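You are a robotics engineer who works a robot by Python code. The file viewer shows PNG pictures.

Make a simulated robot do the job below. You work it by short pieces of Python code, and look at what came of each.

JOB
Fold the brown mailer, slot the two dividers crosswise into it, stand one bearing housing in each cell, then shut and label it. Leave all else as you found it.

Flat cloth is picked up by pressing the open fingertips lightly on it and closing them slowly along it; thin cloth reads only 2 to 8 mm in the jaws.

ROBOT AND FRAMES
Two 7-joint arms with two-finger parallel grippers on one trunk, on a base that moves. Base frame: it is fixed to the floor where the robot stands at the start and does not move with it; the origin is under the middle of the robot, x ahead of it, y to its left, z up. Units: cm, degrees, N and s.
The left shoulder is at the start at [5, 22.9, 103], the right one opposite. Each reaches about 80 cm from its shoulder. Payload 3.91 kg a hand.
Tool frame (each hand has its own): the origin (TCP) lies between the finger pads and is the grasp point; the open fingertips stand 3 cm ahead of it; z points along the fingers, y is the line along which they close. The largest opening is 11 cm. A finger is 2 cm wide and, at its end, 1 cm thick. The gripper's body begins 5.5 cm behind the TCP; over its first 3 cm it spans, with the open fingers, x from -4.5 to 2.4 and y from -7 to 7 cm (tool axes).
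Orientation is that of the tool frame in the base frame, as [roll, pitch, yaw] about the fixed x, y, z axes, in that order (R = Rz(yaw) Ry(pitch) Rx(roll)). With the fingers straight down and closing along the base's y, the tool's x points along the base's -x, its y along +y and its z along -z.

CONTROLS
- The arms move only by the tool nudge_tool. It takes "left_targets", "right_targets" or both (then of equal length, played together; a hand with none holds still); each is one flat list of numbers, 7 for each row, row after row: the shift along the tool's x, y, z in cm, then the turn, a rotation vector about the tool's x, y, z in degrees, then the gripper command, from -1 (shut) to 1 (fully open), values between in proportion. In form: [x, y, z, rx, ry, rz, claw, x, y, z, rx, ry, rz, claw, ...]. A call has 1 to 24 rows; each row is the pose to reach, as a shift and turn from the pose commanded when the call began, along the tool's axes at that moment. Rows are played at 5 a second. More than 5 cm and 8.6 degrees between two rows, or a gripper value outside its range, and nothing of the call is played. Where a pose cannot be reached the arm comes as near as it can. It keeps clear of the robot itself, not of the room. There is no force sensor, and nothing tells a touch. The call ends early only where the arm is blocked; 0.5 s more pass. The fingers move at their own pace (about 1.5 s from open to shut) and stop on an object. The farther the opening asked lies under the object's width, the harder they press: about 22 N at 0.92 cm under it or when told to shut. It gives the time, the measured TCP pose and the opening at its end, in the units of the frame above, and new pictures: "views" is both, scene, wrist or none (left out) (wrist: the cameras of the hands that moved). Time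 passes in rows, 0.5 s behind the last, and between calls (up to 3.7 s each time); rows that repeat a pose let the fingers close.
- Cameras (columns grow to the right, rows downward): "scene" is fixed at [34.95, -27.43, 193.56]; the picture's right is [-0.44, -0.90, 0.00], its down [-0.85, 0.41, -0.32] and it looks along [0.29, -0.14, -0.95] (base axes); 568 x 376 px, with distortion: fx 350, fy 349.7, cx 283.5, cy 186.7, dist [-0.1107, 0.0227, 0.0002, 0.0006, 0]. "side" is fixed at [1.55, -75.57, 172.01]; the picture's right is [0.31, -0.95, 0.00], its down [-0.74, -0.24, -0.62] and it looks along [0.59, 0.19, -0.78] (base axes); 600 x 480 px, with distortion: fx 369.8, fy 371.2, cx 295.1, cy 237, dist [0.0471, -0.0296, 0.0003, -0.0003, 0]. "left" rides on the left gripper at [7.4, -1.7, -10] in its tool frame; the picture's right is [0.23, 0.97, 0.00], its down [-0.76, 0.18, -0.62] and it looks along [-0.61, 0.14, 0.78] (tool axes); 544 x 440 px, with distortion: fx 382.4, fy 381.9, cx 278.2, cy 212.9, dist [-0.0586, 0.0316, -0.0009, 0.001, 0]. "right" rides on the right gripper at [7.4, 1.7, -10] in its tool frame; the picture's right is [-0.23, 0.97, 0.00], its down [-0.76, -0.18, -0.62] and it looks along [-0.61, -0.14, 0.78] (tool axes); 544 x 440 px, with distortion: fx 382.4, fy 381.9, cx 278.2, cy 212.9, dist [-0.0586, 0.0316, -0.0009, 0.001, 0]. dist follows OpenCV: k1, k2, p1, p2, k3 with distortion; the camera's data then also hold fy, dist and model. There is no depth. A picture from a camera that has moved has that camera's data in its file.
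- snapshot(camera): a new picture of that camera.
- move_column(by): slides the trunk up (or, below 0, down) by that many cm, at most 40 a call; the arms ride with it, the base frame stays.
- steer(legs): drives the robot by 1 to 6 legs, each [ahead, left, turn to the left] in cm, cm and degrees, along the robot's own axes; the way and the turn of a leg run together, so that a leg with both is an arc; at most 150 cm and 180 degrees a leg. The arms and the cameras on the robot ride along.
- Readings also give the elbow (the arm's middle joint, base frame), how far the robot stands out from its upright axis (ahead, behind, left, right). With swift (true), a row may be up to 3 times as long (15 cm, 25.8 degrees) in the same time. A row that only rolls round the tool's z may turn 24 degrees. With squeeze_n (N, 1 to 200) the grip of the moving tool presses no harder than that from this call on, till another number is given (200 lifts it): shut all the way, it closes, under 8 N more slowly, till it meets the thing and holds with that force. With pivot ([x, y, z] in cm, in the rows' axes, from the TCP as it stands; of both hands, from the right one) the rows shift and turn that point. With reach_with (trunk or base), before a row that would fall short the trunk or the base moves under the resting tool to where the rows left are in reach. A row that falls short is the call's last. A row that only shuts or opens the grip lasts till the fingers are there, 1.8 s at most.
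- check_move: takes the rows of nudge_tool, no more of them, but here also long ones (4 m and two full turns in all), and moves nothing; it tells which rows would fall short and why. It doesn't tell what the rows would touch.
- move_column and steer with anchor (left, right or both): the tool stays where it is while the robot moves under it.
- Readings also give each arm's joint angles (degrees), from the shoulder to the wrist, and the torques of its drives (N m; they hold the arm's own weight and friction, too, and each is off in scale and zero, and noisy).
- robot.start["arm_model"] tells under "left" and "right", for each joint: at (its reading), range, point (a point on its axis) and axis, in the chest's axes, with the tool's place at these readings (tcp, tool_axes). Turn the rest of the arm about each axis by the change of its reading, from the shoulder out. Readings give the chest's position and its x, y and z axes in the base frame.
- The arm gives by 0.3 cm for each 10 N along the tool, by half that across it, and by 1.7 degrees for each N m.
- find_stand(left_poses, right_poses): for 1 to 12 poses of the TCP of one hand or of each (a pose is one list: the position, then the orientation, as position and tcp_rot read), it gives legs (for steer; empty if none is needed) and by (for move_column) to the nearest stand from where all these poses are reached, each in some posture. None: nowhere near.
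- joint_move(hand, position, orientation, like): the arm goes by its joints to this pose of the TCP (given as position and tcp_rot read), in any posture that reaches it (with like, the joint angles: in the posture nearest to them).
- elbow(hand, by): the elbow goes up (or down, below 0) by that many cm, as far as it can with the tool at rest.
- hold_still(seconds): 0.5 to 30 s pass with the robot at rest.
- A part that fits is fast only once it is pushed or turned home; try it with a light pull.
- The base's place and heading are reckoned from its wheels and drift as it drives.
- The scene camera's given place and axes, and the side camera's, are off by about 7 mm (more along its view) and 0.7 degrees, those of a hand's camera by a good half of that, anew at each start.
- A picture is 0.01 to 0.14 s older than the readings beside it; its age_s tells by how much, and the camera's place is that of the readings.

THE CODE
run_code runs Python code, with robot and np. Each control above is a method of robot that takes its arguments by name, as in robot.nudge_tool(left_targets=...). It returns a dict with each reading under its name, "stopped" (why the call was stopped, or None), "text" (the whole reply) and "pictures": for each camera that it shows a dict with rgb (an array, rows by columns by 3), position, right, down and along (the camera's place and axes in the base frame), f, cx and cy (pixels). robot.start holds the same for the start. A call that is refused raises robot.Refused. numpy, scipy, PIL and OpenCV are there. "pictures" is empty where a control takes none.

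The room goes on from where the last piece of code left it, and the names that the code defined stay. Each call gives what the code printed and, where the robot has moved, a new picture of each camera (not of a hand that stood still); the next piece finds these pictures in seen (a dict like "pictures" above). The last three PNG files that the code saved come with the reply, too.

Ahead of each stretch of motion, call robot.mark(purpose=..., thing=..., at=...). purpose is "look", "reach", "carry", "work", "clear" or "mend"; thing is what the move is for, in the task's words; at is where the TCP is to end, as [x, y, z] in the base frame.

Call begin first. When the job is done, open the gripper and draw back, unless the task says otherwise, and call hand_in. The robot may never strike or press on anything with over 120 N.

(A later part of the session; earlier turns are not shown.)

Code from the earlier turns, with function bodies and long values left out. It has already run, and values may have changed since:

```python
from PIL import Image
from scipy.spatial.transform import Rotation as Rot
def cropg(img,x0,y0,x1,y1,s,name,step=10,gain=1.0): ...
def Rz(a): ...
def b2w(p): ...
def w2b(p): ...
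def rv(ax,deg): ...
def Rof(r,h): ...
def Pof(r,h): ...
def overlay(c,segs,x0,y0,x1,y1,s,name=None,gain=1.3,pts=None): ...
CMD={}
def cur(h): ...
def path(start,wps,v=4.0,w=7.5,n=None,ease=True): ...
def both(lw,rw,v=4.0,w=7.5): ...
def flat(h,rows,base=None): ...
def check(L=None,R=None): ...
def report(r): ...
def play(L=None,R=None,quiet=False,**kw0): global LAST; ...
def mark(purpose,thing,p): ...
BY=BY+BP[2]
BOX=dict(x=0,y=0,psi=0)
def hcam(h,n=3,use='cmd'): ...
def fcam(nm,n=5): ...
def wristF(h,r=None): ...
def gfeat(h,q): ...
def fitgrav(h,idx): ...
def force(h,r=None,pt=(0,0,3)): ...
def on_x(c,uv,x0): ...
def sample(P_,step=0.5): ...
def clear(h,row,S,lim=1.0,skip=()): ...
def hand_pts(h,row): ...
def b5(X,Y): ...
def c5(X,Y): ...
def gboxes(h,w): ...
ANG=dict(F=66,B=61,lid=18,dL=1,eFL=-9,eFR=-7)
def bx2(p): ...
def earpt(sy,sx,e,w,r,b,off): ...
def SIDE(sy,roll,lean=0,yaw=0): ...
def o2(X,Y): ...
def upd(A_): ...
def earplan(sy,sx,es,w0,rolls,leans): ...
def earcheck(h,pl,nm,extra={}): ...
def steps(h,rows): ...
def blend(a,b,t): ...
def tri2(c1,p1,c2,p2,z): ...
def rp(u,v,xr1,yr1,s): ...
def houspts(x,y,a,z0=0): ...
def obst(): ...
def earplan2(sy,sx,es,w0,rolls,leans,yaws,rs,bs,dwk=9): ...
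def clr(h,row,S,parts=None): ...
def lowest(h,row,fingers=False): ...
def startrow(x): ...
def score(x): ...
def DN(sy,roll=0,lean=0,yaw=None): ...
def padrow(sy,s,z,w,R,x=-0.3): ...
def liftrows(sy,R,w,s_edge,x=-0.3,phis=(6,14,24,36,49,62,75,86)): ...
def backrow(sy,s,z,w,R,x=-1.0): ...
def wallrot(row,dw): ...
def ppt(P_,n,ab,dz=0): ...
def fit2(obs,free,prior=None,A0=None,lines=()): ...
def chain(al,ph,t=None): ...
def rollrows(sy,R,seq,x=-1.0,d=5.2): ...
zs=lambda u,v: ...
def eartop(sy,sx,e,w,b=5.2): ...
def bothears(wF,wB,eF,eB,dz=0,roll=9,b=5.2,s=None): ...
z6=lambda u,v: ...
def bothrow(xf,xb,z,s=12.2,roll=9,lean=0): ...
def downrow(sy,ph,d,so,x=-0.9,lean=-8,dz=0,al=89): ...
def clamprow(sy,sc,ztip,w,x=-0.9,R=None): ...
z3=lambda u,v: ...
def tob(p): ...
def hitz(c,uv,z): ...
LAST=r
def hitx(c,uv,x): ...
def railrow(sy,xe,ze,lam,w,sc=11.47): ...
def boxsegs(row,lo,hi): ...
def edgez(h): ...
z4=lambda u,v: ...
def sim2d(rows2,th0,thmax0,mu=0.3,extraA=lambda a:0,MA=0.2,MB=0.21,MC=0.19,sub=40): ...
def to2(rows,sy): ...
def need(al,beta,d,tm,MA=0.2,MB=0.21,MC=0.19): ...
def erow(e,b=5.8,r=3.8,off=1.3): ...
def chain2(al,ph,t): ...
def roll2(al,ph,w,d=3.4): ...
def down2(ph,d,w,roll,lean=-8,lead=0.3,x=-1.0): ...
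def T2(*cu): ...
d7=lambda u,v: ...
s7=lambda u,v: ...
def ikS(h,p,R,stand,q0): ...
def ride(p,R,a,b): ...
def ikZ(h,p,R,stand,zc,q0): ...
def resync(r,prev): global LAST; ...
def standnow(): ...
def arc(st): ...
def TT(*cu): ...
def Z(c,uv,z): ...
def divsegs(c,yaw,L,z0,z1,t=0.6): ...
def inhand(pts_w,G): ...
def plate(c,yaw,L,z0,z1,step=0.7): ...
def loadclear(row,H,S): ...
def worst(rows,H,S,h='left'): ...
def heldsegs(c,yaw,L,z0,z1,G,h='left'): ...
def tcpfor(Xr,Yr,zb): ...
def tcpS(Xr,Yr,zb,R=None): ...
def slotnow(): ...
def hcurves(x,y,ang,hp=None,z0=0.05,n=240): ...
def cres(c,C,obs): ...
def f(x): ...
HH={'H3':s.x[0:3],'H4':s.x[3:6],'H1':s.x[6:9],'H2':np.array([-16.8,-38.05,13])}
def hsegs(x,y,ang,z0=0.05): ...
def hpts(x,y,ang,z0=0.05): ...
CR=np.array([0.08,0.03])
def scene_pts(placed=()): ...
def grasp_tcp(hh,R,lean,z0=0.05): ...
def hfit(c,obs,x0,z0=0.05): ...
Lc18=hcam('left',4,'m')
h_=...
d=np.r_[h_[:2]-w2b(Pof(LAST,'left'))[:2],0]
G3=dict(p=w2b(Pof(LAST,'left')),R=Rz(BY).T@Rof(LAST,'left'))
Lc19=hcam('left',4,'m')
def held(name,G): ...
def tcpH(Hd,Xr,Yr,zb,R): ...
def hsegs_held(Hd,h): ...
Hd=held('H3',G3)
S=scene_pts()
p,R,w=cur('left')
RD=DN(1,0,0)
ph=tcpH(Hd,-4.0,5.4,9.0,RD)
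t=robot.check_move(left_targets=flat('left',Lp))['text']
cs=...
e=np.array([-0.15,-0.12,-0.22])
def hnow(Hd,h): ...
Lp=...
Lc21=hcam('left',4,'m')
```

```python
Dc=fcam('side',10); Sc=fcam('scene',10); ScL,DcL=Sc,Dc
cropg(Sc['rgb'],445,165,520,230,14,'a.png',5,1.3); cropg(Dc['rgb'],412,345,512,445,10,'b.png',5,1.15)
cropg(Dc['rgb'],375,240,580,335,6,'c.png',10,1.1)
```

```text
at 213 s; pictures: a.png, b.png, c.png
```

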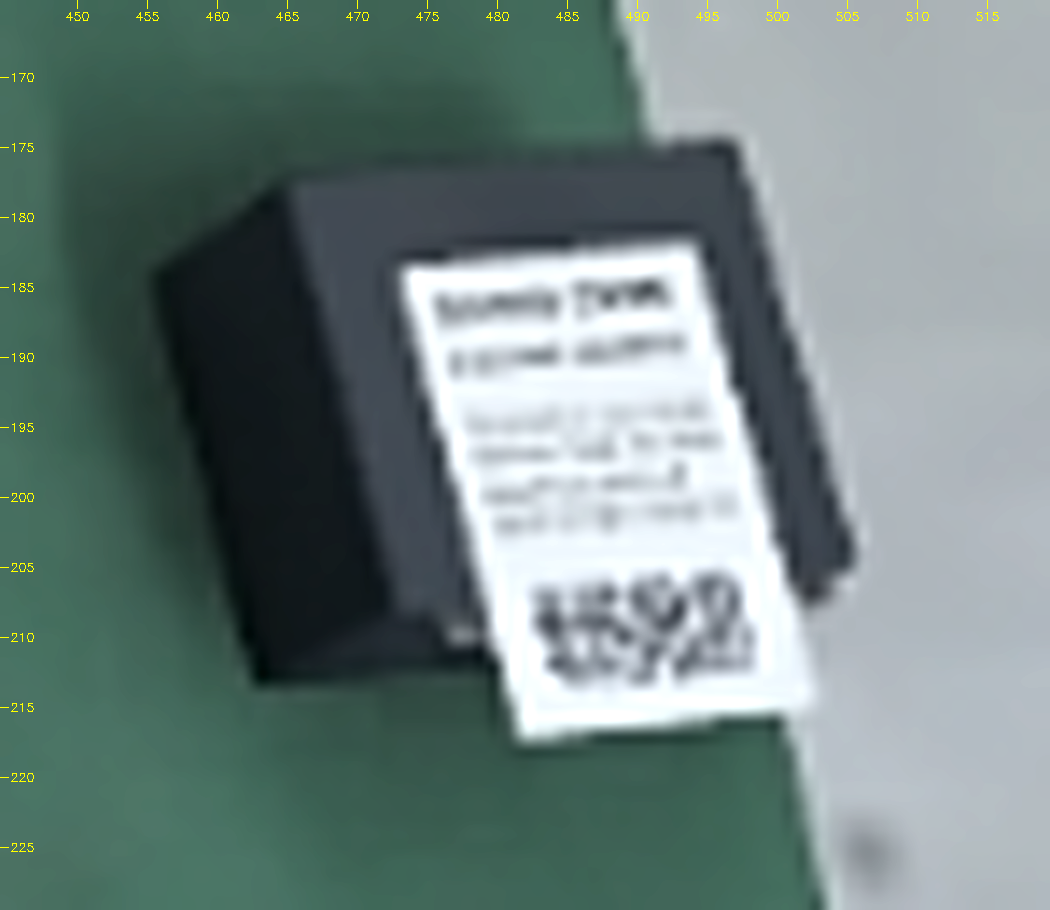

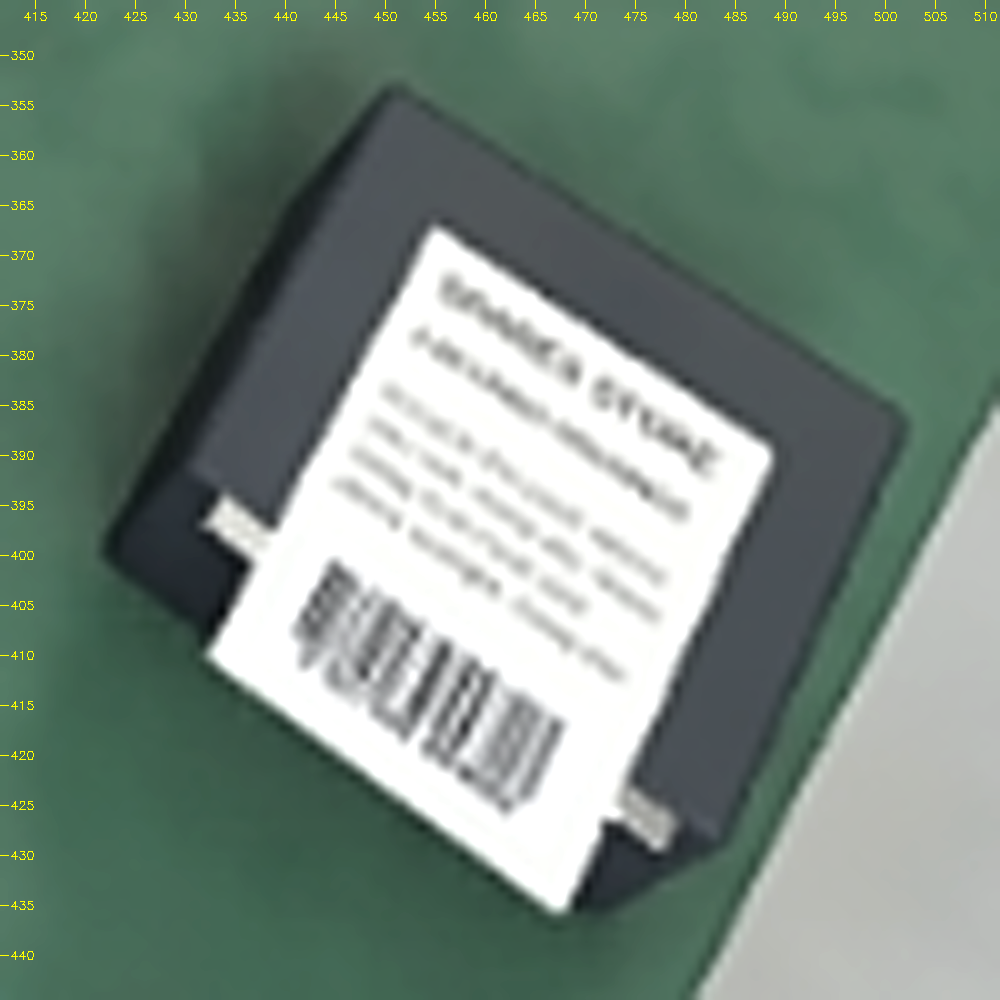

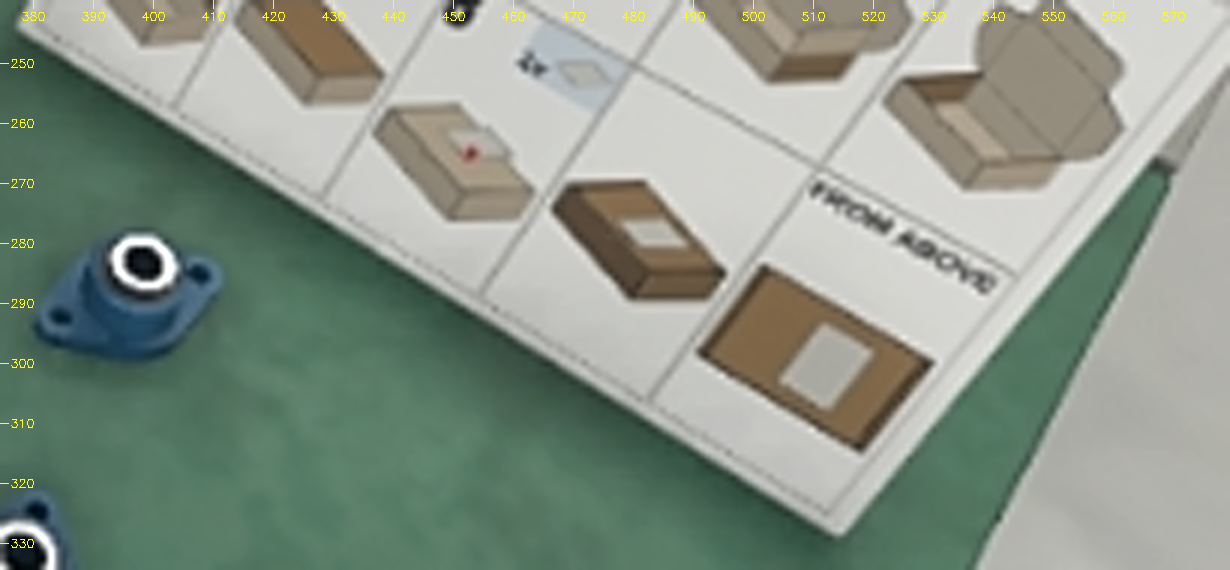

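```python
LAB={}
for nm,a,b in [('BL',(473,183.3),(454.7,366.8)),('BR',(494.2,181.5),(489.3,389.7)),('FR',(503,215.3),(467.7,436.3)),('FL',(481.5,217.7),(432,410.2)),('blkBL',(465,177),(450.7,352.7)),('blkBR',(497,174.3),(502.5,386.5)),('blkFR',(505.8,205),(483.5,429)),('blkFL',(472.5,208.3),(430.5,391)),('footFL',(462.5,213.5),(421.5,400))]:
    LAB[nm],e_=TT((Sc,a),(Dc,b)); print(nm,LAB[nm],e_)
def HZ(sy,yaw=0,pitch=0,roll=0):
    """fingers along +X (then pitched down, yawed), closing vertically; sy=+1 camera on the left, -1 on the right"""
    R0=np.array([[0,sy,0],[0,0,sy],[1,0,0.]]).T; R0=np.c_[np.array([0,sy,0.]),np.cross([1,0,0.],[0,sy,0.]),np.array([1,0,0.])]
    return rv([0,0,1],yaw)@rv([0,1,0],pitch)@rv([1,0,0],roll)@R0
kR={'H1':(grasp_tcp(HH['H1'],DN(-1,0,-10,57),10),DN(-1,0,-10,57)),'H1b':(grasp_tcp(HH['H1'],DN(-1,0,-22,57),22),DN(-1,0,-22,57)),'H2':(grasp_tcp(HH['H2'],DN(-1,0,-22,103),22),DN(-1,0,-22,103)),'H2b':(grasp_tcp(HH['H2'],DN(-1,0,0,103),0),DN(-1,0,0,103)),
 'BR':(bx2((3.2,-5.4,5)),DN(-1,0,-22)),'FR':(bx2((-4,-5.4,4.8)),DN(-1,0,0)),'labL':((-25,-59.5,10),HZ(1,-3,0)),'labR':((-25,-59.5,10),HZ(-1,-3,0)),'putL':(bx2((-6,-2,10.5)),HZ(1,2,15)),'putR':(bx2((-6,-2,10.5)),HZ(-1,2,15))}
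for st in [(-55.6,0.7,0),(-62,-2,0),(-66,-4,5),(-62,-8,15)]:
    print(st)
    for k,(p_,R_) in kR.items():
        best=None
        for q0 in ([95,60,-90,110,70,-80,0],[60,40,-60,110,90,-60,90],[40,30,-30,100,0,-40,-90],[60,60,-90,120,0,-60,90]):
            o=ikZ('right',p_,R_,st,33.8,q0)
            if best is None or (o[1]+o[2]<0.3 and o[4]>best[4]) or best[1]+best[2]>0.3: best=o
        q,e_,a,el,mg=best; print('  ',k,q.round(0),round(e_,1),round(a,1),'mg',round(mg),el.round(0))
```

```text
BL [-15.26 -55.88   7.9 ] [0. 0.]
BR [-15.33 -63.6    7.88] [0.1 0.1]
FR [-26.82 -63.46   7.68] [0.4 0.7]
FL [-26.79 -55.8    7.69] [0.4 0.7]
blkBL [-12.7  -53.87   7.66] [0.2 0.2]
blkBR [-12.8  -65.61   7.61] [0.2 0.3]
blkFR [-23.58 -65.42   7.76] [0.3 0.5]
blkFL [-23.26 -53.93   7.16] [0.6 0.8]
footFL [-23.34 -53.83   0.4 ] [0.2 0.4]
(-55.6, 0.7, 0)
   H1 [ 70.  54. -78.  75.  86. -75. -38.] 0.0 0.0 mg 40 [-32. -46.  28.]
   H1b [ 64.  60. -72.  77.  94. -66. -45.] 0.0 0.0 mg 49 [-35. -48.  27.]
   H2 [ 61.  79. -77.  95. 106. -75. -92.] 0.0 0.0 mg 40 [-43. -52.  30.]
   H2b [ 65.  77. -81. 109.  80. -77. -71.] 0.0 0.0 mg 35 [-43. -52.  30.]
   BR [ 73.  31. -91. 109.  51. -81.  80.] 0.0 0.0 mg 34 [-24. -36.  26.]
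   FR [ 79.  30. -97. 110.  77. -82.  79.] 0.0 0.0 mg 33 [-23. -36.  28.]
   labL [ 14. 103. -89.  96.  91.  75.  96.] 0.0 0.0 mg 40 [-52. -53.  39.]
   labR [ 21. 103. -94.  96. -90. -73.  96.] 0.0 0.0 mg 42 [-52. -53.  38.]
   putL [-18.   2. -45. 131. -57. -54. 130.] 0.0 0.0 mg 13 [-59. -22.   4.]
   putR [ 11.  21. -68. 131. -50. -83. -27.] 0.0 0.0 mg 13 [-44. -32.   5.]
(-62, -2, 0)
   H1 [ 73.  39. -77.  54.  85. -77. -45.] 0.0 0.0 mg 38 [-33. -43.  27.]
   H1b [ 68.  45. -70.  59.  91. -70. -49.] 0.0 0.0 mg 45 [-35. -46.  26.]
   H2 [ 65.  66. -77.  83. 104. -79. -91.] 0.0 0.0 mg 36 [-44. -52.  28.]
   H2b [ 72.  65. -85.  97.  81. -80. -71.] 0.0 0.0 mg 35 [-43. -52.  29.]
   BR [ 73.  22. -89.  92.  54. -78.  71.] 0.0 0.0 mg 37 [-29. -35.  25.]
   FR [ 80.  22. -95.  93.  80. -82.  70.] 0.0 0.0 mg 33 [-28. -35.  28.]
   labL [  0. 100. -66.  98. -83. -66. -90.] 0.0 0.0 mg 46 [-56. -56.  37.]
   labR [ 23.  99. -85.  98. -87. -62.  90.] 0.0 0.0 mg 46 [-58. -56.  36.]
   putL [ -5.  -3. -43. 121. -51. -57. 130.] 0.0 0.0 mg 20 [-58. -22.   3.]
   putR [ 29.  19. -74. 121. -38. -86. -19.] 0.0 0.0 mg 23 [-42. -33.   8.]
(-66, -4, 5)
   H1 [ 73.  38. -75.  46.  85. -77. -47.] 0.0 0.0 mg 38 [-33. -42.  27.]
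   H1b [ 68.  45. -68.  52.  91. -70. -51.] 0.0 0.0 mg 45 [-35. -45.  26.]
   H2 [ 65.  66. -76.  80. 104. -78. -90.] 0.0 0.0 mg 37 [-44. -53.  28.]
   H2b [ 72.  65. -84.  93.  82. -80. -70.] 0.0 0.0 mg 35 [-43. -52.  29.]
   BR [ 73.  23. -86.  85.  54. -77.  68.] 0.0 0.0 mg 38 [-30. -34.  25.]
   FR [ 79.  23. -93.  86.  81. -82.  67.] 0.0 0.0 mg 33 [-29. -34.  28.]
   labL [  1. 101. -69.  99. -78. -68. -92.] 0.0 0.0 mg 45 [-56. -57.  38.]
   labR [ 22. 100. -86.  99. -81. -64.  87.] 0.0 0.0 mg 45 [-57. -57.  37.]
   putL [  0.  -4. -38. 116. -50. -58. 132.] 0.0 0.0 mg 19 [-58. -23.   3.]
   putR [ 11.   7. -49. 116. -46. -70. -36.] 0.0 0.0 mg 28 [-52. -28.   4.]
(-62, -8, 15)
   H1 [ 67.  63. -76.  78.  86. -73. -29.] 0.0 0.0 mg 42 [-30. -51.  28.]
   H1b [ 60.  69. -71.  82.  93. -61. -34.] 0.0 0.0 mg 54 [-33. -53.  28.]
   H2 [ 56.  88. -76. 102. 108. -66. -82.] 0.0 0.0 mg 42 [-41. -58.  33.]
   H2b [ 60.  84. -78. 113.  80. -75. -58.] 0.0 0.0 mg 31 [-39. -57.  32.]
   BR [ 74.  33. -90. 100.  53. -81.  84.] 0.0 0.0 mg 34 [-22. -37.  26.]
   FR [ 79.  33. -94. 101.  79. -82.  82.] 0.0 0.0 mg 33 [-22. -37.  28.]
   labL [  19.  106. -105.  109.  104.   87.   86.] 0.0 0.0 mg 28 [-46. -59.  40.]
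   labR [  12.  106. -100.  109.  -75.  -89.   86.] 0.0 0.0 mg 26 [-45. -59.  40.]
   putL [ -6.  -3. -41. 121. -63. -65. 138.] 0.0 0.0 mg 20 [-54. -26.   3.]
   putR [  1.   5. -48. 121. -59. -75. -36.] 0.0 0.0 mg 23 [-49. -29.   3.]
at 213 s; pictures: none, as the robot has not moved
```

```python
def lidframe(th):
    """hinge point, a (along lid), n (inner normal), y (left) for lid opening th (0 = shut)"""
    B=np.radians(ANG['B']); H=bx2((8.4+7.25*np.cos(B),0,0.2+7.25*np.sin(B))); Rb=Rz(BOX['psi']); t=np.radians(th)
    return H,Rb@np.array([-np.cos(t),0,np.sin(t)]),Rb@np.array([-np.sin(t),0,-np.cos(t)]),Rb@np.array([0,1.,0])
def flappose(sy,th,phi,delta=15,a=12.3,b=3.7,depth=1.2):
    """pinch the dust flap from its front end; (a,b) lies 'depth' behind the finger ends"""
    H,A,N,Y=lidframe(th); f=np.radians(phi); bd=sy*Y*np.cos(f)+N*np.sin(f); d=np.radians(delta)
    pt=H+sy*10.75*Y+a*A+b*bd; z=-(A*np.cos(d)+bd*np.sin(d)); x=-(bd*np.cos(d)-A*np.sin(d))
    return pt-(3.05-depth)*z,np.c_[x,np.cross(z,x),z]
def tuckpose(th,tau,b=2.6,over=2.0,sy=-1,tilt=0):
    H,A,N,Y=lidframe(th); t=np.radians(tau); T=A*np.cos(t)+N*np.sin(t); d=np.radians(tilt)
    tip=H+16.2*A+b*T+sy*(10.25-over)*Y; z=-sy*Y*np.cos(d)+T*np.sin(d); x=-T*np.cos(d)-sy*Y*np.sin(d)
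    return tip-3.05*z,np.c_[x,np.cross(z,x),z]
def iktraj(h,poses,st,zc,q0s,show=True):
    best=None
    for q0 in q0s:
        q=q0; out=[]
        for p_,R_ in poses:
            q,e_,a,el,mg=ikZ(h,p_,R_,st,zc,q); out.append((q,e_+a/5,el,mg))
        sc=min(o[3] for o in out)-20*max(o[1] for o in out)
        if best is None or sc>best[0]: best=(sc,out)
    if show:
        for o in best[1]: print('    ',o[0].round(0),round(o[1],1),o[2].round(0),round(o[3]))
    return best[0]
Q0=[[95,40,-100,100,80,-80,0],[95,40,-100,100,80,-80,120],[95,40,-100,100,80,-80,-120]]
for st,zc in [((-62,-2,0),33.8),((-62,-2,0),41),((-57,-2,0),33.8)]:
  for dl in (10,25):
    seq=[(77,0),(83,45),(85,92),(65,92),(45,92),(28,92)]
    print(st,zc,dl,[round(iktraj(h,[flappose(sy,t,f,dl) for t,f in seq],st,zc,Q0,False),1) for h,sy in (('left',1),('right',-1))],
      round(iktraj('right',[tuckpose(t,ta) for t,ta in [(28,0),(28,50),(28,100),(14,96)]],st,zc,Q0+[[60,70,-70,100,120,-70,-60]],False),1))
st=(-62,-2,0)
for h,sy in (('left',1),('right',-1)): print(h); iktraj(h,[flappose(sy,t,f,20) for t,f in seq],st,33.8,Q0)
print('tuck'); iktraj('right',[tuckpose(t,ta) for t,ta in [(28,0),(28,50),(28,100),(14,96)]],st,33.8,Q0+[[60,70,-70,100,120,-70,-60]])
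```

```text
(-62, -2, 0) 33.8 10 [np.float64(-176.9), np.float64(-185.5)] -152.2
(-62, -2, 0) 33.8 25 [np.float64(-91.5), np.float64(-70.4)] -152.2
(-62, -2, 0) 41 10 [np.float64(-110.8), np.float64(-85.4)] 46.9
(-62, -2, 0) 41 25 [np.float64(-98.3), np.float64(-73.4)] 46.9
(-57, -2, 0) 33.8 10 [np.float64(-146.7), np.float64(-168.2)] -133.4
(-57, -2, 0) 33.8 25 [np.float64(-122.8), np.float64(-105.5)] -133.4
left
     [ 90.  44. -81.  92.  93. -75. 138.] 0.0 [-33.  41.  34.] 34
     [  49.   14.  -20.  103.   38. -115.  172.] 0.7 [-33.  28.  16.] 0
     [  43.  -23.    0.  103.  -33. -115.  172.] 6.1 [-36.   9.  14.] 0
     [ 18. -23. -13. 124. -33. -99. 172.] 4.1 [-46.   8.   7.] 0
     [-11. -23. -19. 132. -32. -59. 172.] 3.5 [-61.   8.   6.] 0
     [-27. -23. -14. 126. -19. -19. 169.] 2.7 [-68.   8.   8.] 0
right
     [ 89.  40. -81.  88.  95. -76. 132.] 0.0 [-32. -43.  34.] 39
     [  52.   15.  -23.   99.   43. -113.  170.] 0.0 [-32. -32.  17.] 2
     [  44.  -23.   -0.  101.  -29. -115.  172.] 4.9 [-36. -13.  15.] 0
     [  20.  -23.  -12.  123.  -28. -100.  172.] 2.8 [-46. -12.   8.] 0
     [ -8. -23. -17. 132. -25. -61. 172.] 1.7 [-59. -12.   6.] 0
     [-24. -23. -12. 126. -10. -22. 163.] 1.3 [-67. -12.   7.] 0
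tuck
     [ 61.  59. -84.  99. 164. -53. 172.] 7.6 [-41. -50.  25.] 0
     [ 27.  48. -40.  98. 142. -60. 159.] 0.0 [-46. -47.  15.] 13
     [ 17.  29. -16.  93. 119. -77. 120.] 0.0 [-47. -39.   8.] 38
     [ 14.  26. -14.  90. 117. -79. 105.] 0.0 [-48. -38.   7.] 36
at 213 s; pictures: none, as the robot has not moved
```

```python
FL180=np.diag([-1.,-1,1])
_fp,_tp=flappose,tuckpose
def flappose(*a,**k): p_,R_=_fp(*a,**k); return p_,R_@FL180
def tuckpose(*a,**k): p_,R_=_tp(*a,**k); return p_,R_@FL180
Q0=[[95,40,-100,100,80,-80,0]]
tseq=[(28,0),(28,50),(28,100),(14,96)]
for st,zc in [((-62,-2,0),33.8),((-62,-2,0),41),((-57,-2,0),33.8),((-65,-2,0),33.8)]:
  for dl in (10,20):
    print(st,zc,dl,[round(iktraj(h,[flappose(sy,t,f,dl) for t,f in seq],st,zc,Q0,False),1) for h,sy in (('left',1),('right',-1))],
      round(iktraj('right',[tuckpose(t,ta,tilt=dl+5) for t,ta in tseq],st,zc,Q0,False),1))
st=(-62,-2,0)
for h,sy in (('left',1),('right',-1)): print(h); iktraj(h,[flappose(sy,t,f,17) for t,f in seq],st,33.8,Q0)
print('tuck'); iktraj('right',[tuckpose(t,ta,tilt=20) for t,ta in tseq],st,33.8,Q0)
```

```text
(-62, -2, 0) 33.8 10 [np.float64(12.2), np.float64(12.9)] 24.0
(-62, -2, 0) 33.8 20 [np.float64(11.6), np.float64(12.0)] 15.4
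(-62, -2, 0) 41 10 [np.float64(18.4), np.float64(19.0)] 21.2
(-62, -2, 0) 41 20 [np.float64(19.4), np.float64(19.8)] 11.6
(-57, -2, 0) 33.8 10 [np.float64(3.7), np.float64(4.2)] 27.2
(-57, -2, 0) 33.8 20 [np.float64(3.8), np.float64(3.9)] 19.3
(-65, -2, 0) 33.8 10 [np.float64(17.8), np.float64(18.6)] 21.8
(-65, -2, 0) 33.8 20 [np.float64(16.8), np.float64(17.4)] 12.5
left
     [ 90.  42. -81.  92.  91. -78. -40.] 0.0 [-33.  40.  34.] 37
     [ 92.  42. -84. 101.  82. -77.  16.] 0.0 [-33.  40.  35.] 38
     [100.  32. -94. 100.  78. -83.  74.] 0.0 [-30.  36.  38.] 32
     [ 92.  37. -95. 123.  47. -87.  93.] 0.0 [-31.  38.  34.] 21
     [ 52.  36. -77. 132.  -2. -98.  82.] 0.0 [-36.  38.  18.] 12
     [  8.  26. -53. 127. -47. -71.  67.] 0.0 [-52.  33.   6.] 17
right
     [ 90.  39. -81.  88.  92. -78. -46.] 0.0 [-32. -43.  34.] 37
     [ 91.  40. -83.  97.  83. -77.  10.] 0.0 [-32. -43.  35.] 38
     [ 99.  31. -93.  98.  78. -82.  68.] 0.0 [-30. -39.  38.] 33
     [ 89.  38. -92. 122.  46. -84.  87.] 0.0 [-31. -42.  33.] 22
     [ 52.  38. -76. 132.  -1. -92.  80.] 0.0 [-36. -42.  18.] 12
     [ 13.  31. -56. 127. -42. -69.  70.] 0.0 [-50. -39.   7.] 17
tuck
     [ 27.  23. -18.  80. 129. -95.  38.] 0.0 [-42. -36.   9.] 20
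     [ 33.  31. -28.  85. 124. -91.  -9.] 0.0 [-41. -40.  12.] 24
     [ 30.  36. -28.  96. 112. -79. -49.] 0.0 [-43. -43.  13.] 36
     [ 23.  36. -26.  98. 108. -75. -62.] 0.0 [-45. -43.  11.] 40
at 213 s; pictures: none, as the robot has not moved
```

```python
c_,a_=hnow(Hd,'left'); PL={'FL':np.r_[bx2(c_)[:2],a_+BOX['psi']]}
def scene_pts2():
    S=scene_pts()
    for k,v in PL.items(): S[k]=hpts(*v,z0=0.33)
    return S
S=scene_pts2()
ST2=(-63,-2,0); STn=standnow()
R4=DN(1,0,-22,HH['H4'][2]-90); pre4=grasp_tcp(HH['H4'],R4,22)-5.8*R4[:,2]
R2=DN(-1,0,-22,HH['H2'][2]+90); pre2=grasp_tcp(HH['H2'],R2,22)-5.8*R2[:,2]
pL,RL=ride(pre4,R4,ST2,STn); pR,RR=ride(pre2,R2,ST2,STn); print(pL,pR)
p,R,w=cur('left'); p0=p+[0,0,0.1]
Lp=path((p0,R,5.6),[(p0+[0,0,4.5],R,5.6),(np.array([-16.6,8,13]),R,5.8),(np.array([-13.5,22,13.3]),blend(R,RL,0.1),6.3),(np.array([-1,35,12]),blend(R,RL,0.5),7),(pL,RL,7.0)],v=4.6,w=7)
Rp=path('right',[(pR,RR,7.0)],n=len(Lp))
for r_ in Lp:
    c=clr('left',r_,S); k=min(c,key=c.get); print(r_[0].round(1),k,round(c[k],1))
t=robot.check_move(left_targets=flat('left',Lp),right_targets=flat('right',Rp))['text']; print(t)
if 'every row' in t:
    mark('clear','bearing housing',p0+[0,0,5]); play([(p0,R,5.6)],quiet=True)
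    mark('reach','bearing housing',pL); play(Lp,Rp)
    Rc22=hcam('right',3,'m')
```

```text
[13.9019522  41.57732057 10.12018371] [-34.05218533 -42.55063978  10.12018371]
[-17.    3.8   7.3] ('f-', 'FL') 0.8
[-16.9   5.   11.5] ('f+', 'iL') 1.1
[-16.5   9.1  13.1] ('wrist', 'tuck') 2.6
[-15.7  13.6  13.2] ('wrist', 'tuck') 2.4
[-14.7  18.1  13.3] ('motor', 'dL') 2.4
[-13.3  22.4  13.3] ('rail', 'dL') 3.6
[-10.9  26.3  13.1] ('rail', 'dL') 4.2
[-7.8 29.7 12.8] ('rail', 'dL') 7.1
[-4.4 32.6 12.4] ('rail', 'dL') 10.4
[-0.6 35.2 12. ] ('rail', 'dL') 13.8
[ 3.3 37.5 11.5] ('rail', 'dL') 17.2
[ 7.4 39.4 11. ] ('cam', 'H4') 17.4
[11.7 41.  10.4] ('cam', 'H4') 17.9
[13.9 41.6 10.1] ('cam', 'H4') 18.8
every row is in reach
left at [13.51 41.57  9.92] err [-0.39 -0.01 -0.2 ] rot err [-0.2 -0.2  0.2] w 6.99 q [94.7, 83.6, -107.5, 79.6, 95.0, -55.4, -5.3] tq [7.7, -0.96, 6.13, -0.4, 0.02, 0.31, 0.01] elbow [-20.  56.  34.]
right at [-34.35 -42.41   9.99] err [-0.3   0.15 -0.13] rot err [ 0.1 -0.   0.4] w 7.03 q [92.3, 65.8, -105.0, 78.8, 116.1, -78.7, -95.7] tq [10.52, -0.36, 5.5, -0.8, 0.44, -0.06, -0.04] elbow [-64. -39.  34.]
clock 217.6 chest [-55.7  14.6  34. ] stopped: None
at 218 s; pictures: scene, right, left, side
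```

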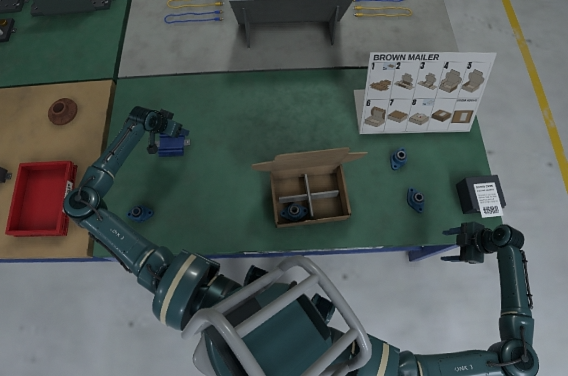

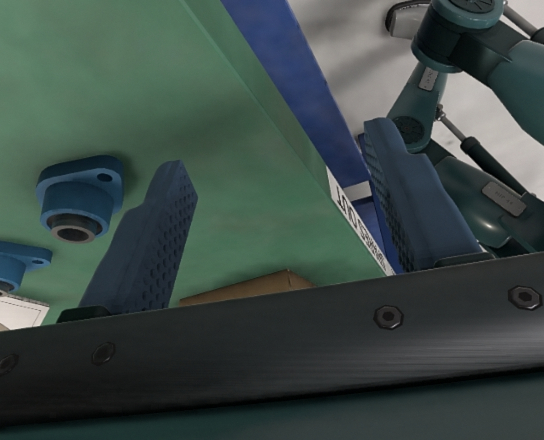

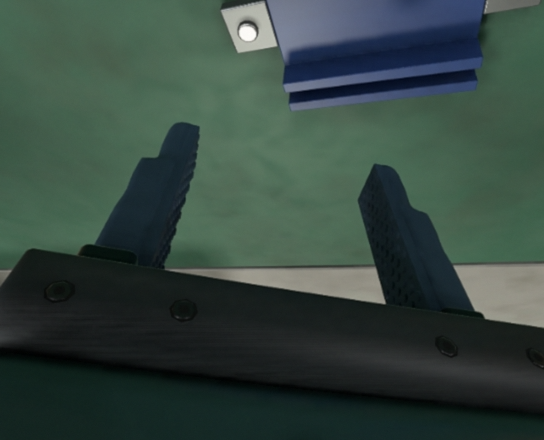

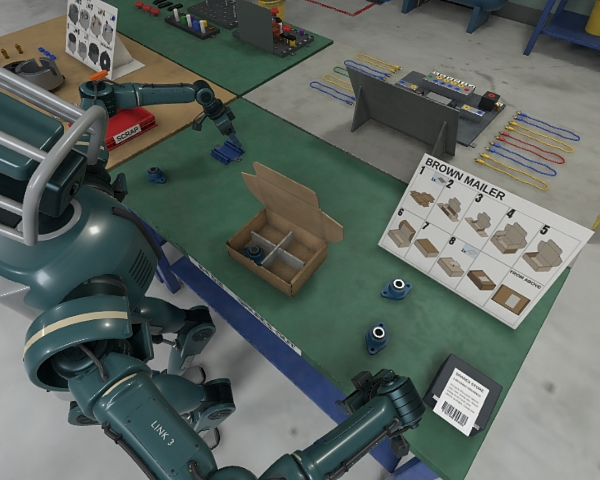

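```python
leg=arc(ST2); print(leg)
mark('reach','bearing housing',pre4)
prev=LAST; r=robot.steer(legs=[leg]); print(r['stopped'])
c0,A0,c1,A1=resync(r,prev)
for h in CMD:
    CMD[h][0]=c1+A1@A0.T@(CMD[h][0]-c0); CMD[h][1]=Rot.from_matrix(A1@A0.T@CMD[h][1]).as_matrix()
report(r); print(standnow())
Lc23=hcam('left',4,'m'); Rc23=hcam('right',4,'m')
overlay(Lc23,hsegs(*HH['H4']),140,20,420,260,4,'a.png',1.4); overlay(Rc23,hsegs(*HH['H2']),130,20,410,260,4,'b.png',1.4);
```

```text
[-3.03709210088586, -18.101213821519845, 29.628732848264338]
None
left ridden - measured [0.4  0.21 0.41] [ 0.08  0.17 -0.12]
right ridden - measured [ 0.32 -0.2   0.3 ] [-0.08  0.09 -0.17]
left at [-16.23  56.11   9.97] err [-0.31 -0.34 -0.41] rot err [-0.  -0.2  0.1] w 6.99 q [94.8, 83.6, -107.4, 79.7, 95.0, -55.5, -5.2] tq [7.7, -1.66, 6.56, -0.77, 0.01, 0.33, -0.01] elbow [-52.  52.  34.]
right at [-16.11 -40.32  10.06] err [-0.37  0.08 -0.3 ] rot err [ 0.1 -0.1  0.2] w 7.03 q [92.3, 65.8, -105.0, 78.9, 116.0, -78.7, -95.5] tq [10.83, 0.51, 5.29, -0.33, 0.44, 0.0, -0.03] elbow [-43. -52.  34.]
clock 220.1 chest [-62.9  -1.5  34.2] stopped: None
(np.float64(-62.99206464347456), np.float64(-1.5692838744097197), np.float64(-0.12873284826433817))
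at 220 s; pictures: scene, right, left, side, a.png, b.png
```

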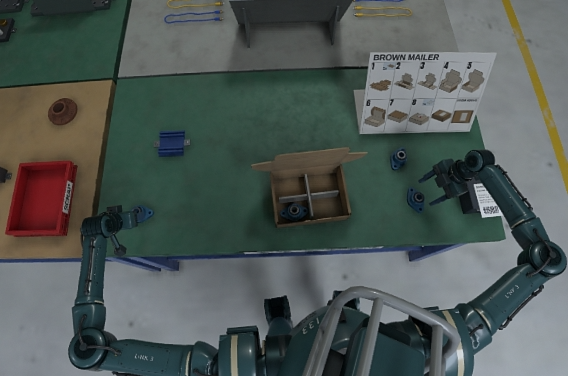

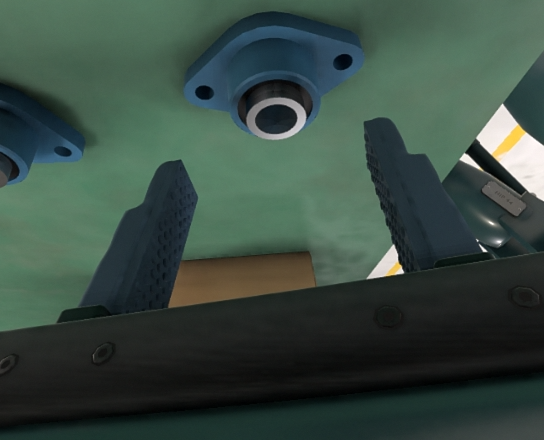

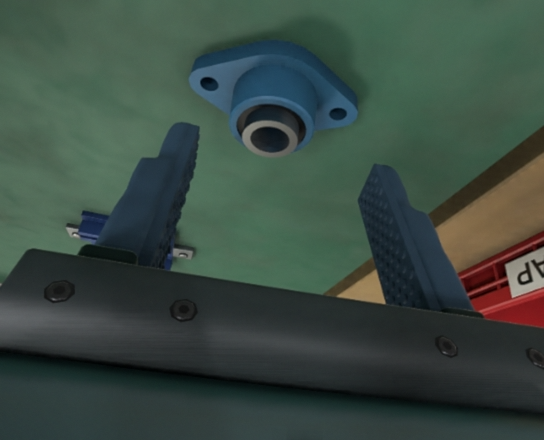

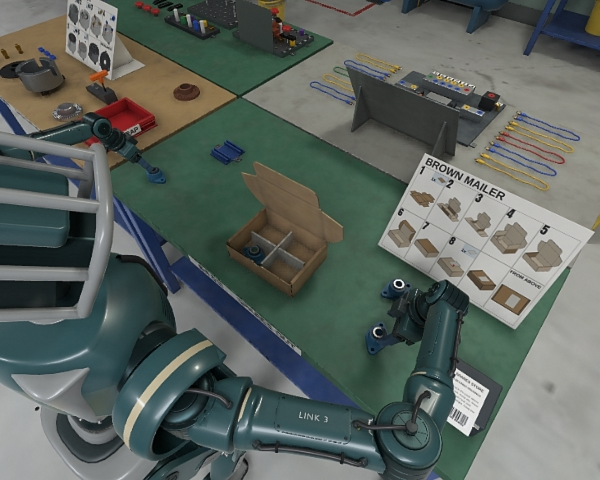

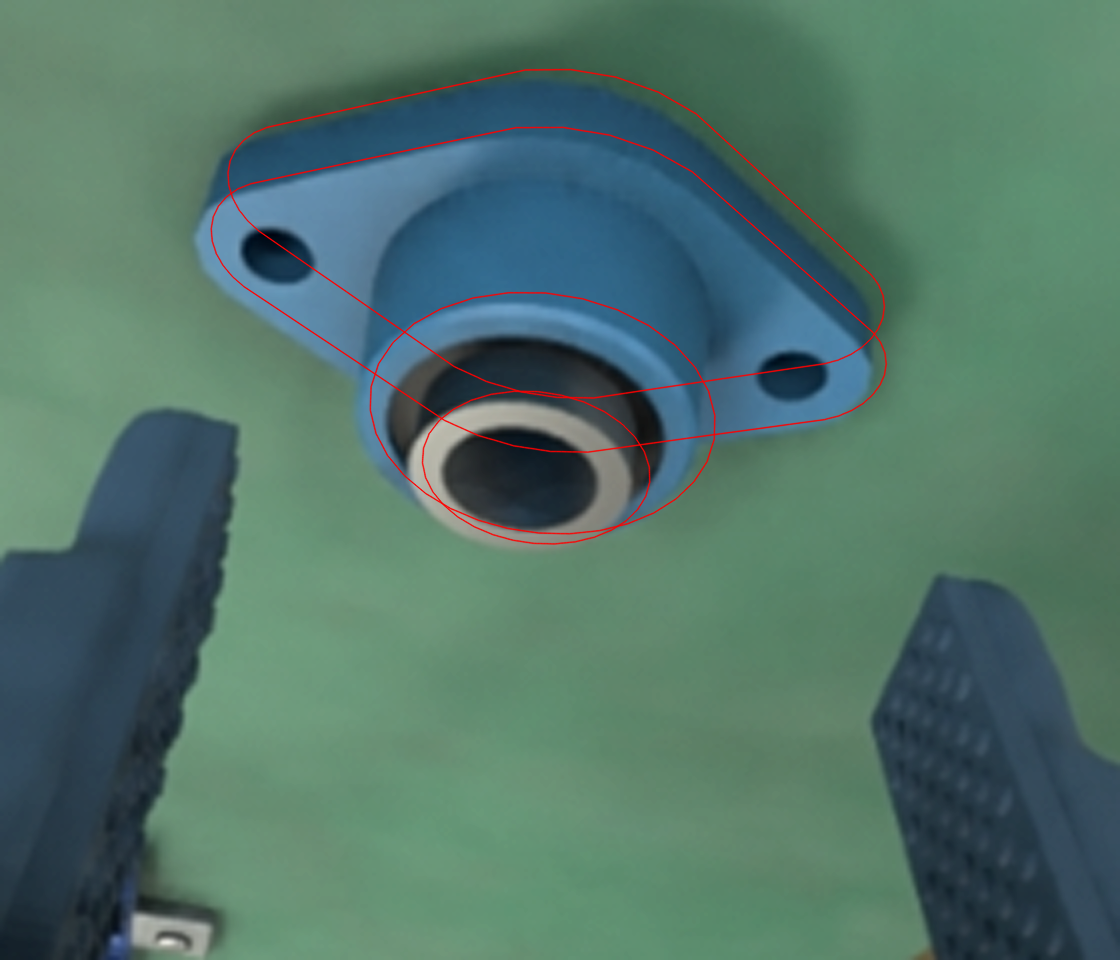

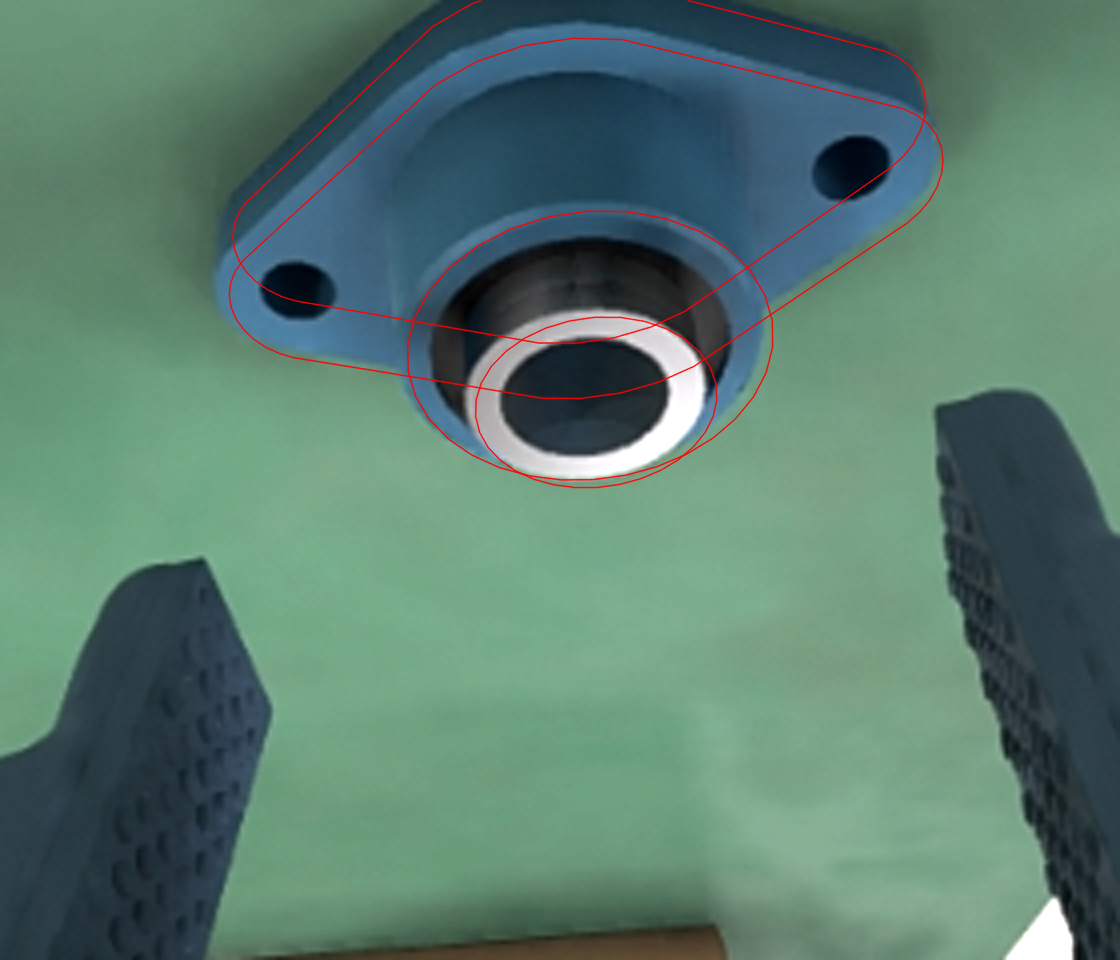

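```python
for h in CMD: CMD[h][0]=Pof(LAST,h).copy()
def px(X,Y,x0,y0,s): return (x0+(X+0.5)/s-0.5,y0+(Y+0.5)/s-0.5)
HH['H4']=hfit(Lc23,dict(hole=[px(277,256,140,20,4),px(792,376,140,20,4)],cc=[px(520,476,140,20,4)]),HH['H4'])
HH['H2']=hfit(Rc23,dict(hole=[px(297,290,130,20,4),px(851,167,130,20,4)],cc=[px(585,395,130,20,4)]),HH['H2'])
R4=DN(1,0,-22,HH['H4'][2]-90); g4=grasp_tcp(HH['H4'],R4,22)
R2=DN(-1,0,-22,HH['H2'][2]+90); g2=grasp_tcp(HH['H2'],R2,22)
Lp=path('left',[(g4,R4,6.0)],n=4); Rp=path('right',[(g2,R2,6.0)],n=4)
mark('reach','bearing housing',g4); play(Lp,Rp)
Lc24=hcam('left',3,'m'); Rc24=hcam('right',3,'m')
overlay(Lc24,hsegs(*HH['H4']),130,40,430,300,3,'a.png',1.4); overlay(Rc24,hsegs(*HH['H2']),130,40,430,300,3,'b.png',1.4); print(force('left'),force('right'))
```

```text
[-12.8   55.64  89.5 ] [ 0.4 -0.4 -0.2 -0.7 -0.2  1. ]
[-16.67 -38.24  12.65] [ 0.6 -0.6 -0.6 -0.2  0.   0.5]
left at [-13.71  55.68   4.59] err [-0.04  0.04 -0.15] rot err [-0.1 -0.2  0.2] w 5.99 q [86.7, 75.7, -108.9, 71.1, 99.9, -46.9, -7.6] tq [9.0, 0.89, 5.96, -0.75, 0.06, 0.32, 0.02] elbow [-49.  51.  33.]
right at [-16.37 -39.27   4.66] err [ 0.11 -0.19 -0.08] rot err [0.1 0.  0.3] w 6.01 q [85.4, 64.0, -105.1, 78.5, 115.3, -71.6, -96.2] tq [11.34, 1.72, 5.15, -0.48, 0.4, 0.0, 0.0] elbow [-43. -51.  32.]
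clock 222.0 chest [-62.9  -1.5  34.2] stopped: None
[ 0.5  0.2 -0.8] [-0.  -0.1 -0.3]
at 222 s; pictures: scene, right, left, side, a.png, b.png
```

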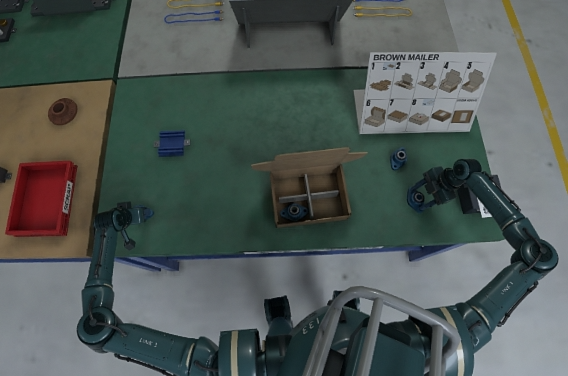

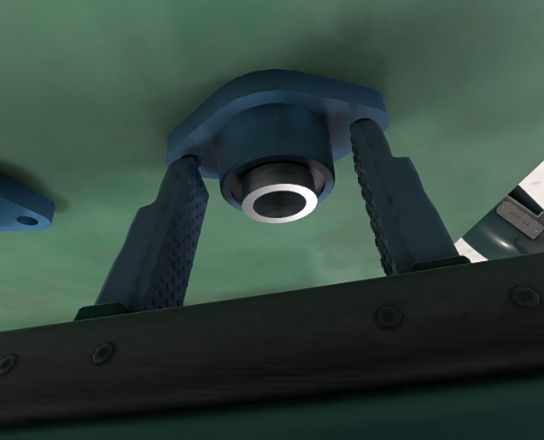

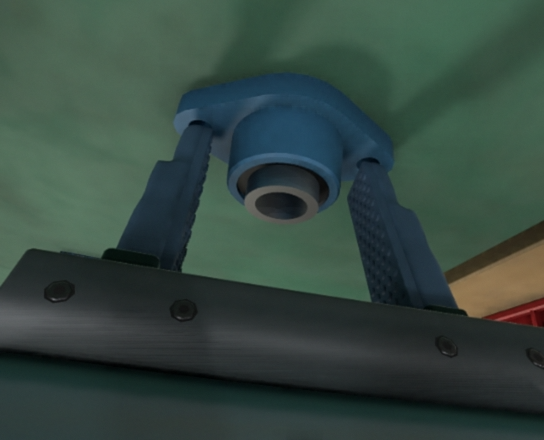

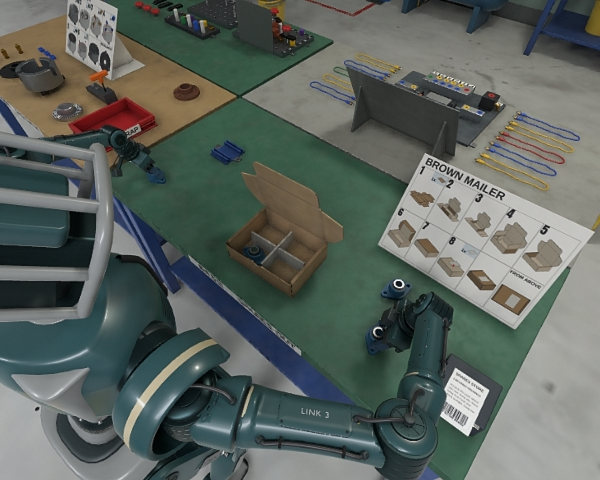

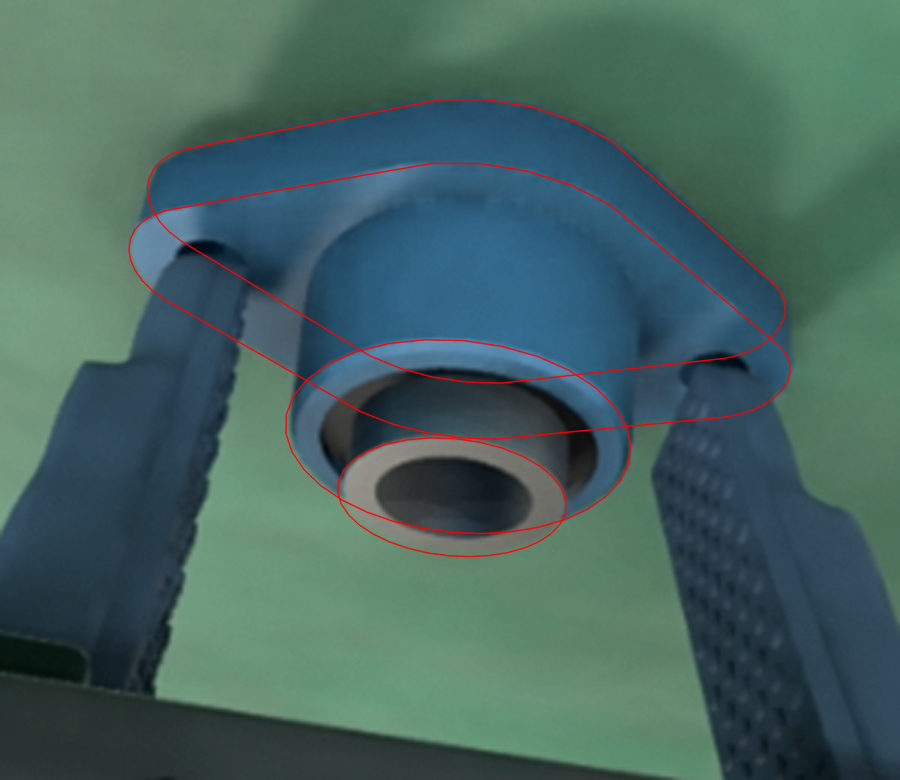

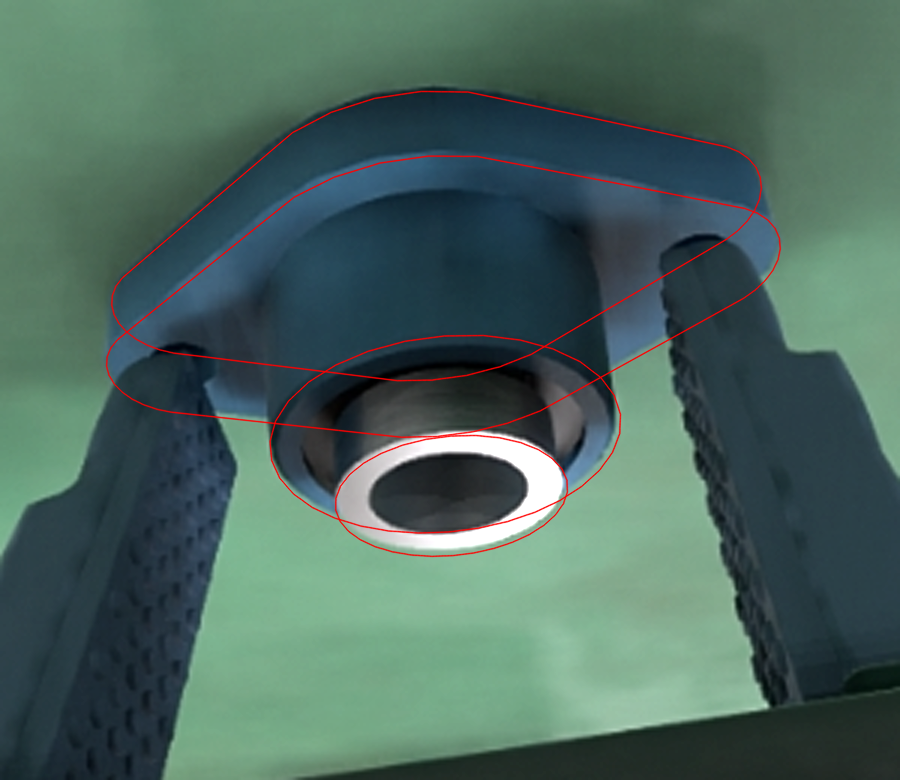

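```python
pl,Rl_,_=cur('left'); pr,Rr_,_=cur('right')
play([(pl,Rl_,w) for w in (5.1,4.5,0)],[(pr,Rr_,w) for w in (5.1,4.5,0)])
G4=dict(p=w2b(Pof(LAST,'left')),R=Rz(BY).T@Rof(LAST,'left')); G2=dict(p=w2b(Pof(LAST,'right')),R=Rz(BY).T@Rof(LAST,'right'))
Lc25=hcam('left',3,'m'); Rc25=hcam('right',3,'m')
a=overlay(Lc25,hsegs(*HH['H4']),150,50,420,250,3,None,1.4); b=overlay(Rc25,hsegs(*HH['H2']),150,50,420,250,3,None,1.4); Image.fromarray(np.vstack([a,b])).save('a.png')
Hd4=held('H4',G4); Hd2=held('H2',G2); HH.pop('H4'); HH.pop('H2'); S=scene_pts2()
RB=DN(1,0,-22)
phL=tcpH(Hd4,1.2,5.4,8.9,RB); phR=tcpH(Hd2,-2.5,-21,8.9,RB)
lw=[(pl+[0,-0.3,2.5],Rl_,0),(np.array([-14.3,40,11.5]),blend(Rl_,RB,0.4),0),(np.array([-14.5,22,13.7]),RB,0),(np.array([-14,11,13.8]),RB,0),(phL,RB,0)]
rw=[(pr+[0,0.2,2.5],blend(Rr_,RB,0.03),0),(np.array([-16.7,-31,11]),blend(Rr_,RB,0.5),0),(phR,RB,0)]
Lp,Rp=both(lw,rw,4.4,8)
worst(Lp,Hd4['pts'],S); worst(Rp,Hd2['pts'],S,'right'); check(Lp,Rp)
```

```text
left at [-13.64  55.72   4.58] err [ 0.02  0.07 -0.16] rot err [-0.1 -0.1  0.2] w 4.48 q [86.8, 75.8, -108.8, 71.2, 99.9, -47.0, -7.6] tq [9.05, 0.51, 6.06, -0.93, 0.03, 0.36, 0.02] elbow [-48.  51.  33.]
right at [-16.4  -39.38   4.76] err [ 0.08 -0.29  0.02] rot err [0.1 0.  0.3] w 4.43 q [85.2, 64.0, -105.1, 78.5, 115.2, -71.6, -96.2] tq [11.11, 0.92, 5.19, -0.42, 0.4, -0.02, 0.01] elbow [-43. -51.  32.]
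clock 223.7 chest [-62.9  -1.5  34.2] stopped: None
[-13.7  55.4   6.9] load dL 37.4 hand ('rail', 'dL') 33.7
[-13.8  52.2   9.3] load dL 33.7 hand ('rail', 'dL') 30.4
[-14.   48.1  10.2] load dL 29.6 hand ('rail', 'dL') 26.4
[-14.2  43.9  10.9] load dL 25.5 hand ('rail', 'dL') 22.4
[-14.3  39.7  11.6] load dL 21.5 hand ('rail', 'dL') 18.4
[-14.4  35.5  12.3] load dL 17.6 hand ('rail', 'dL') 14.6
[-14.4  31.3  12.9] load dL 13.9 hand ('rail', 'dL') 10.9
[-14.5  27.1  13.4] load dL 10.6 hand ('rail', 'dL') 7.9
[-14.5  22.8  13.7] load dL 8.1 hand ('rail', 'dL') 6.4
[-14.4  18.6  13.7] load sL 4.3 hand ('motor', 'dL') 4.3
[-14.2  14.3  13.8] load iL 1.6 hand ('motor', 'dL') 3.9
[-13.9  10.1  13.8] load sL 1.7 hand ('f-', 'iL') 3.0
[-13.3   5.9  13.6] load sL 1.5 hand ('motor', 'lid') 3.3
[-12.9   3.8  13.4] load iL 1.8 hand ('motor', 'lid') 3.0
[-16.5 -38.9   6.9] load H1 7.8 hand ('rail', 'H1') 11.2
[-16.5 -38.2   8.3] load H1 7.9 hand ('f-', 'H1') 11.7
[-16.5 -37.1   9.2] load H1 7.8 hand ('f-', 'H1') 11.6
[-16.6 -35.7   9.7] load H1 7.8 hand ('f-', 'H1') 11.6
[-16.6 -34.2  10.2] load H1 7.9 hand ('f-', 'H1') 11.6
[-16.7 -32.6  10.5] load H1 8.1 hand ('f-', 'H1') 11.8
[-16.7 -31.1  10.9] load H1 8.5 hand ('f-', 'H1') 12.2
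[-16.7 -29.8  11.4] load H1 9.0 hand ('f-', 'H1') 12.6
[-16.6 -28.6  11.9] load H1 9.6 hand ('motor', 'dR') 11.9
[-16.5 -27.3  12.3] load sR 9.1 hand ('motor', 'dR') 10.7
[-16.4 -26.   12.7] load sR 7.8 hand ('motor', 'dR') 9.6
[-16.2 -24.7  13.1] load sR 6.6 hand ('motor', 'dR') 8.7
[-16.  -23.4  13.5] load sR 5.5 hand ('motor', 'dR') 7.8
[-15.9 -22.8  13.6] load sR 5.0 hand ('motor', 'dR') 7.4
14 rows: every row is in reach
at 224 s; pictures: scene, right, left, side, a.png
```

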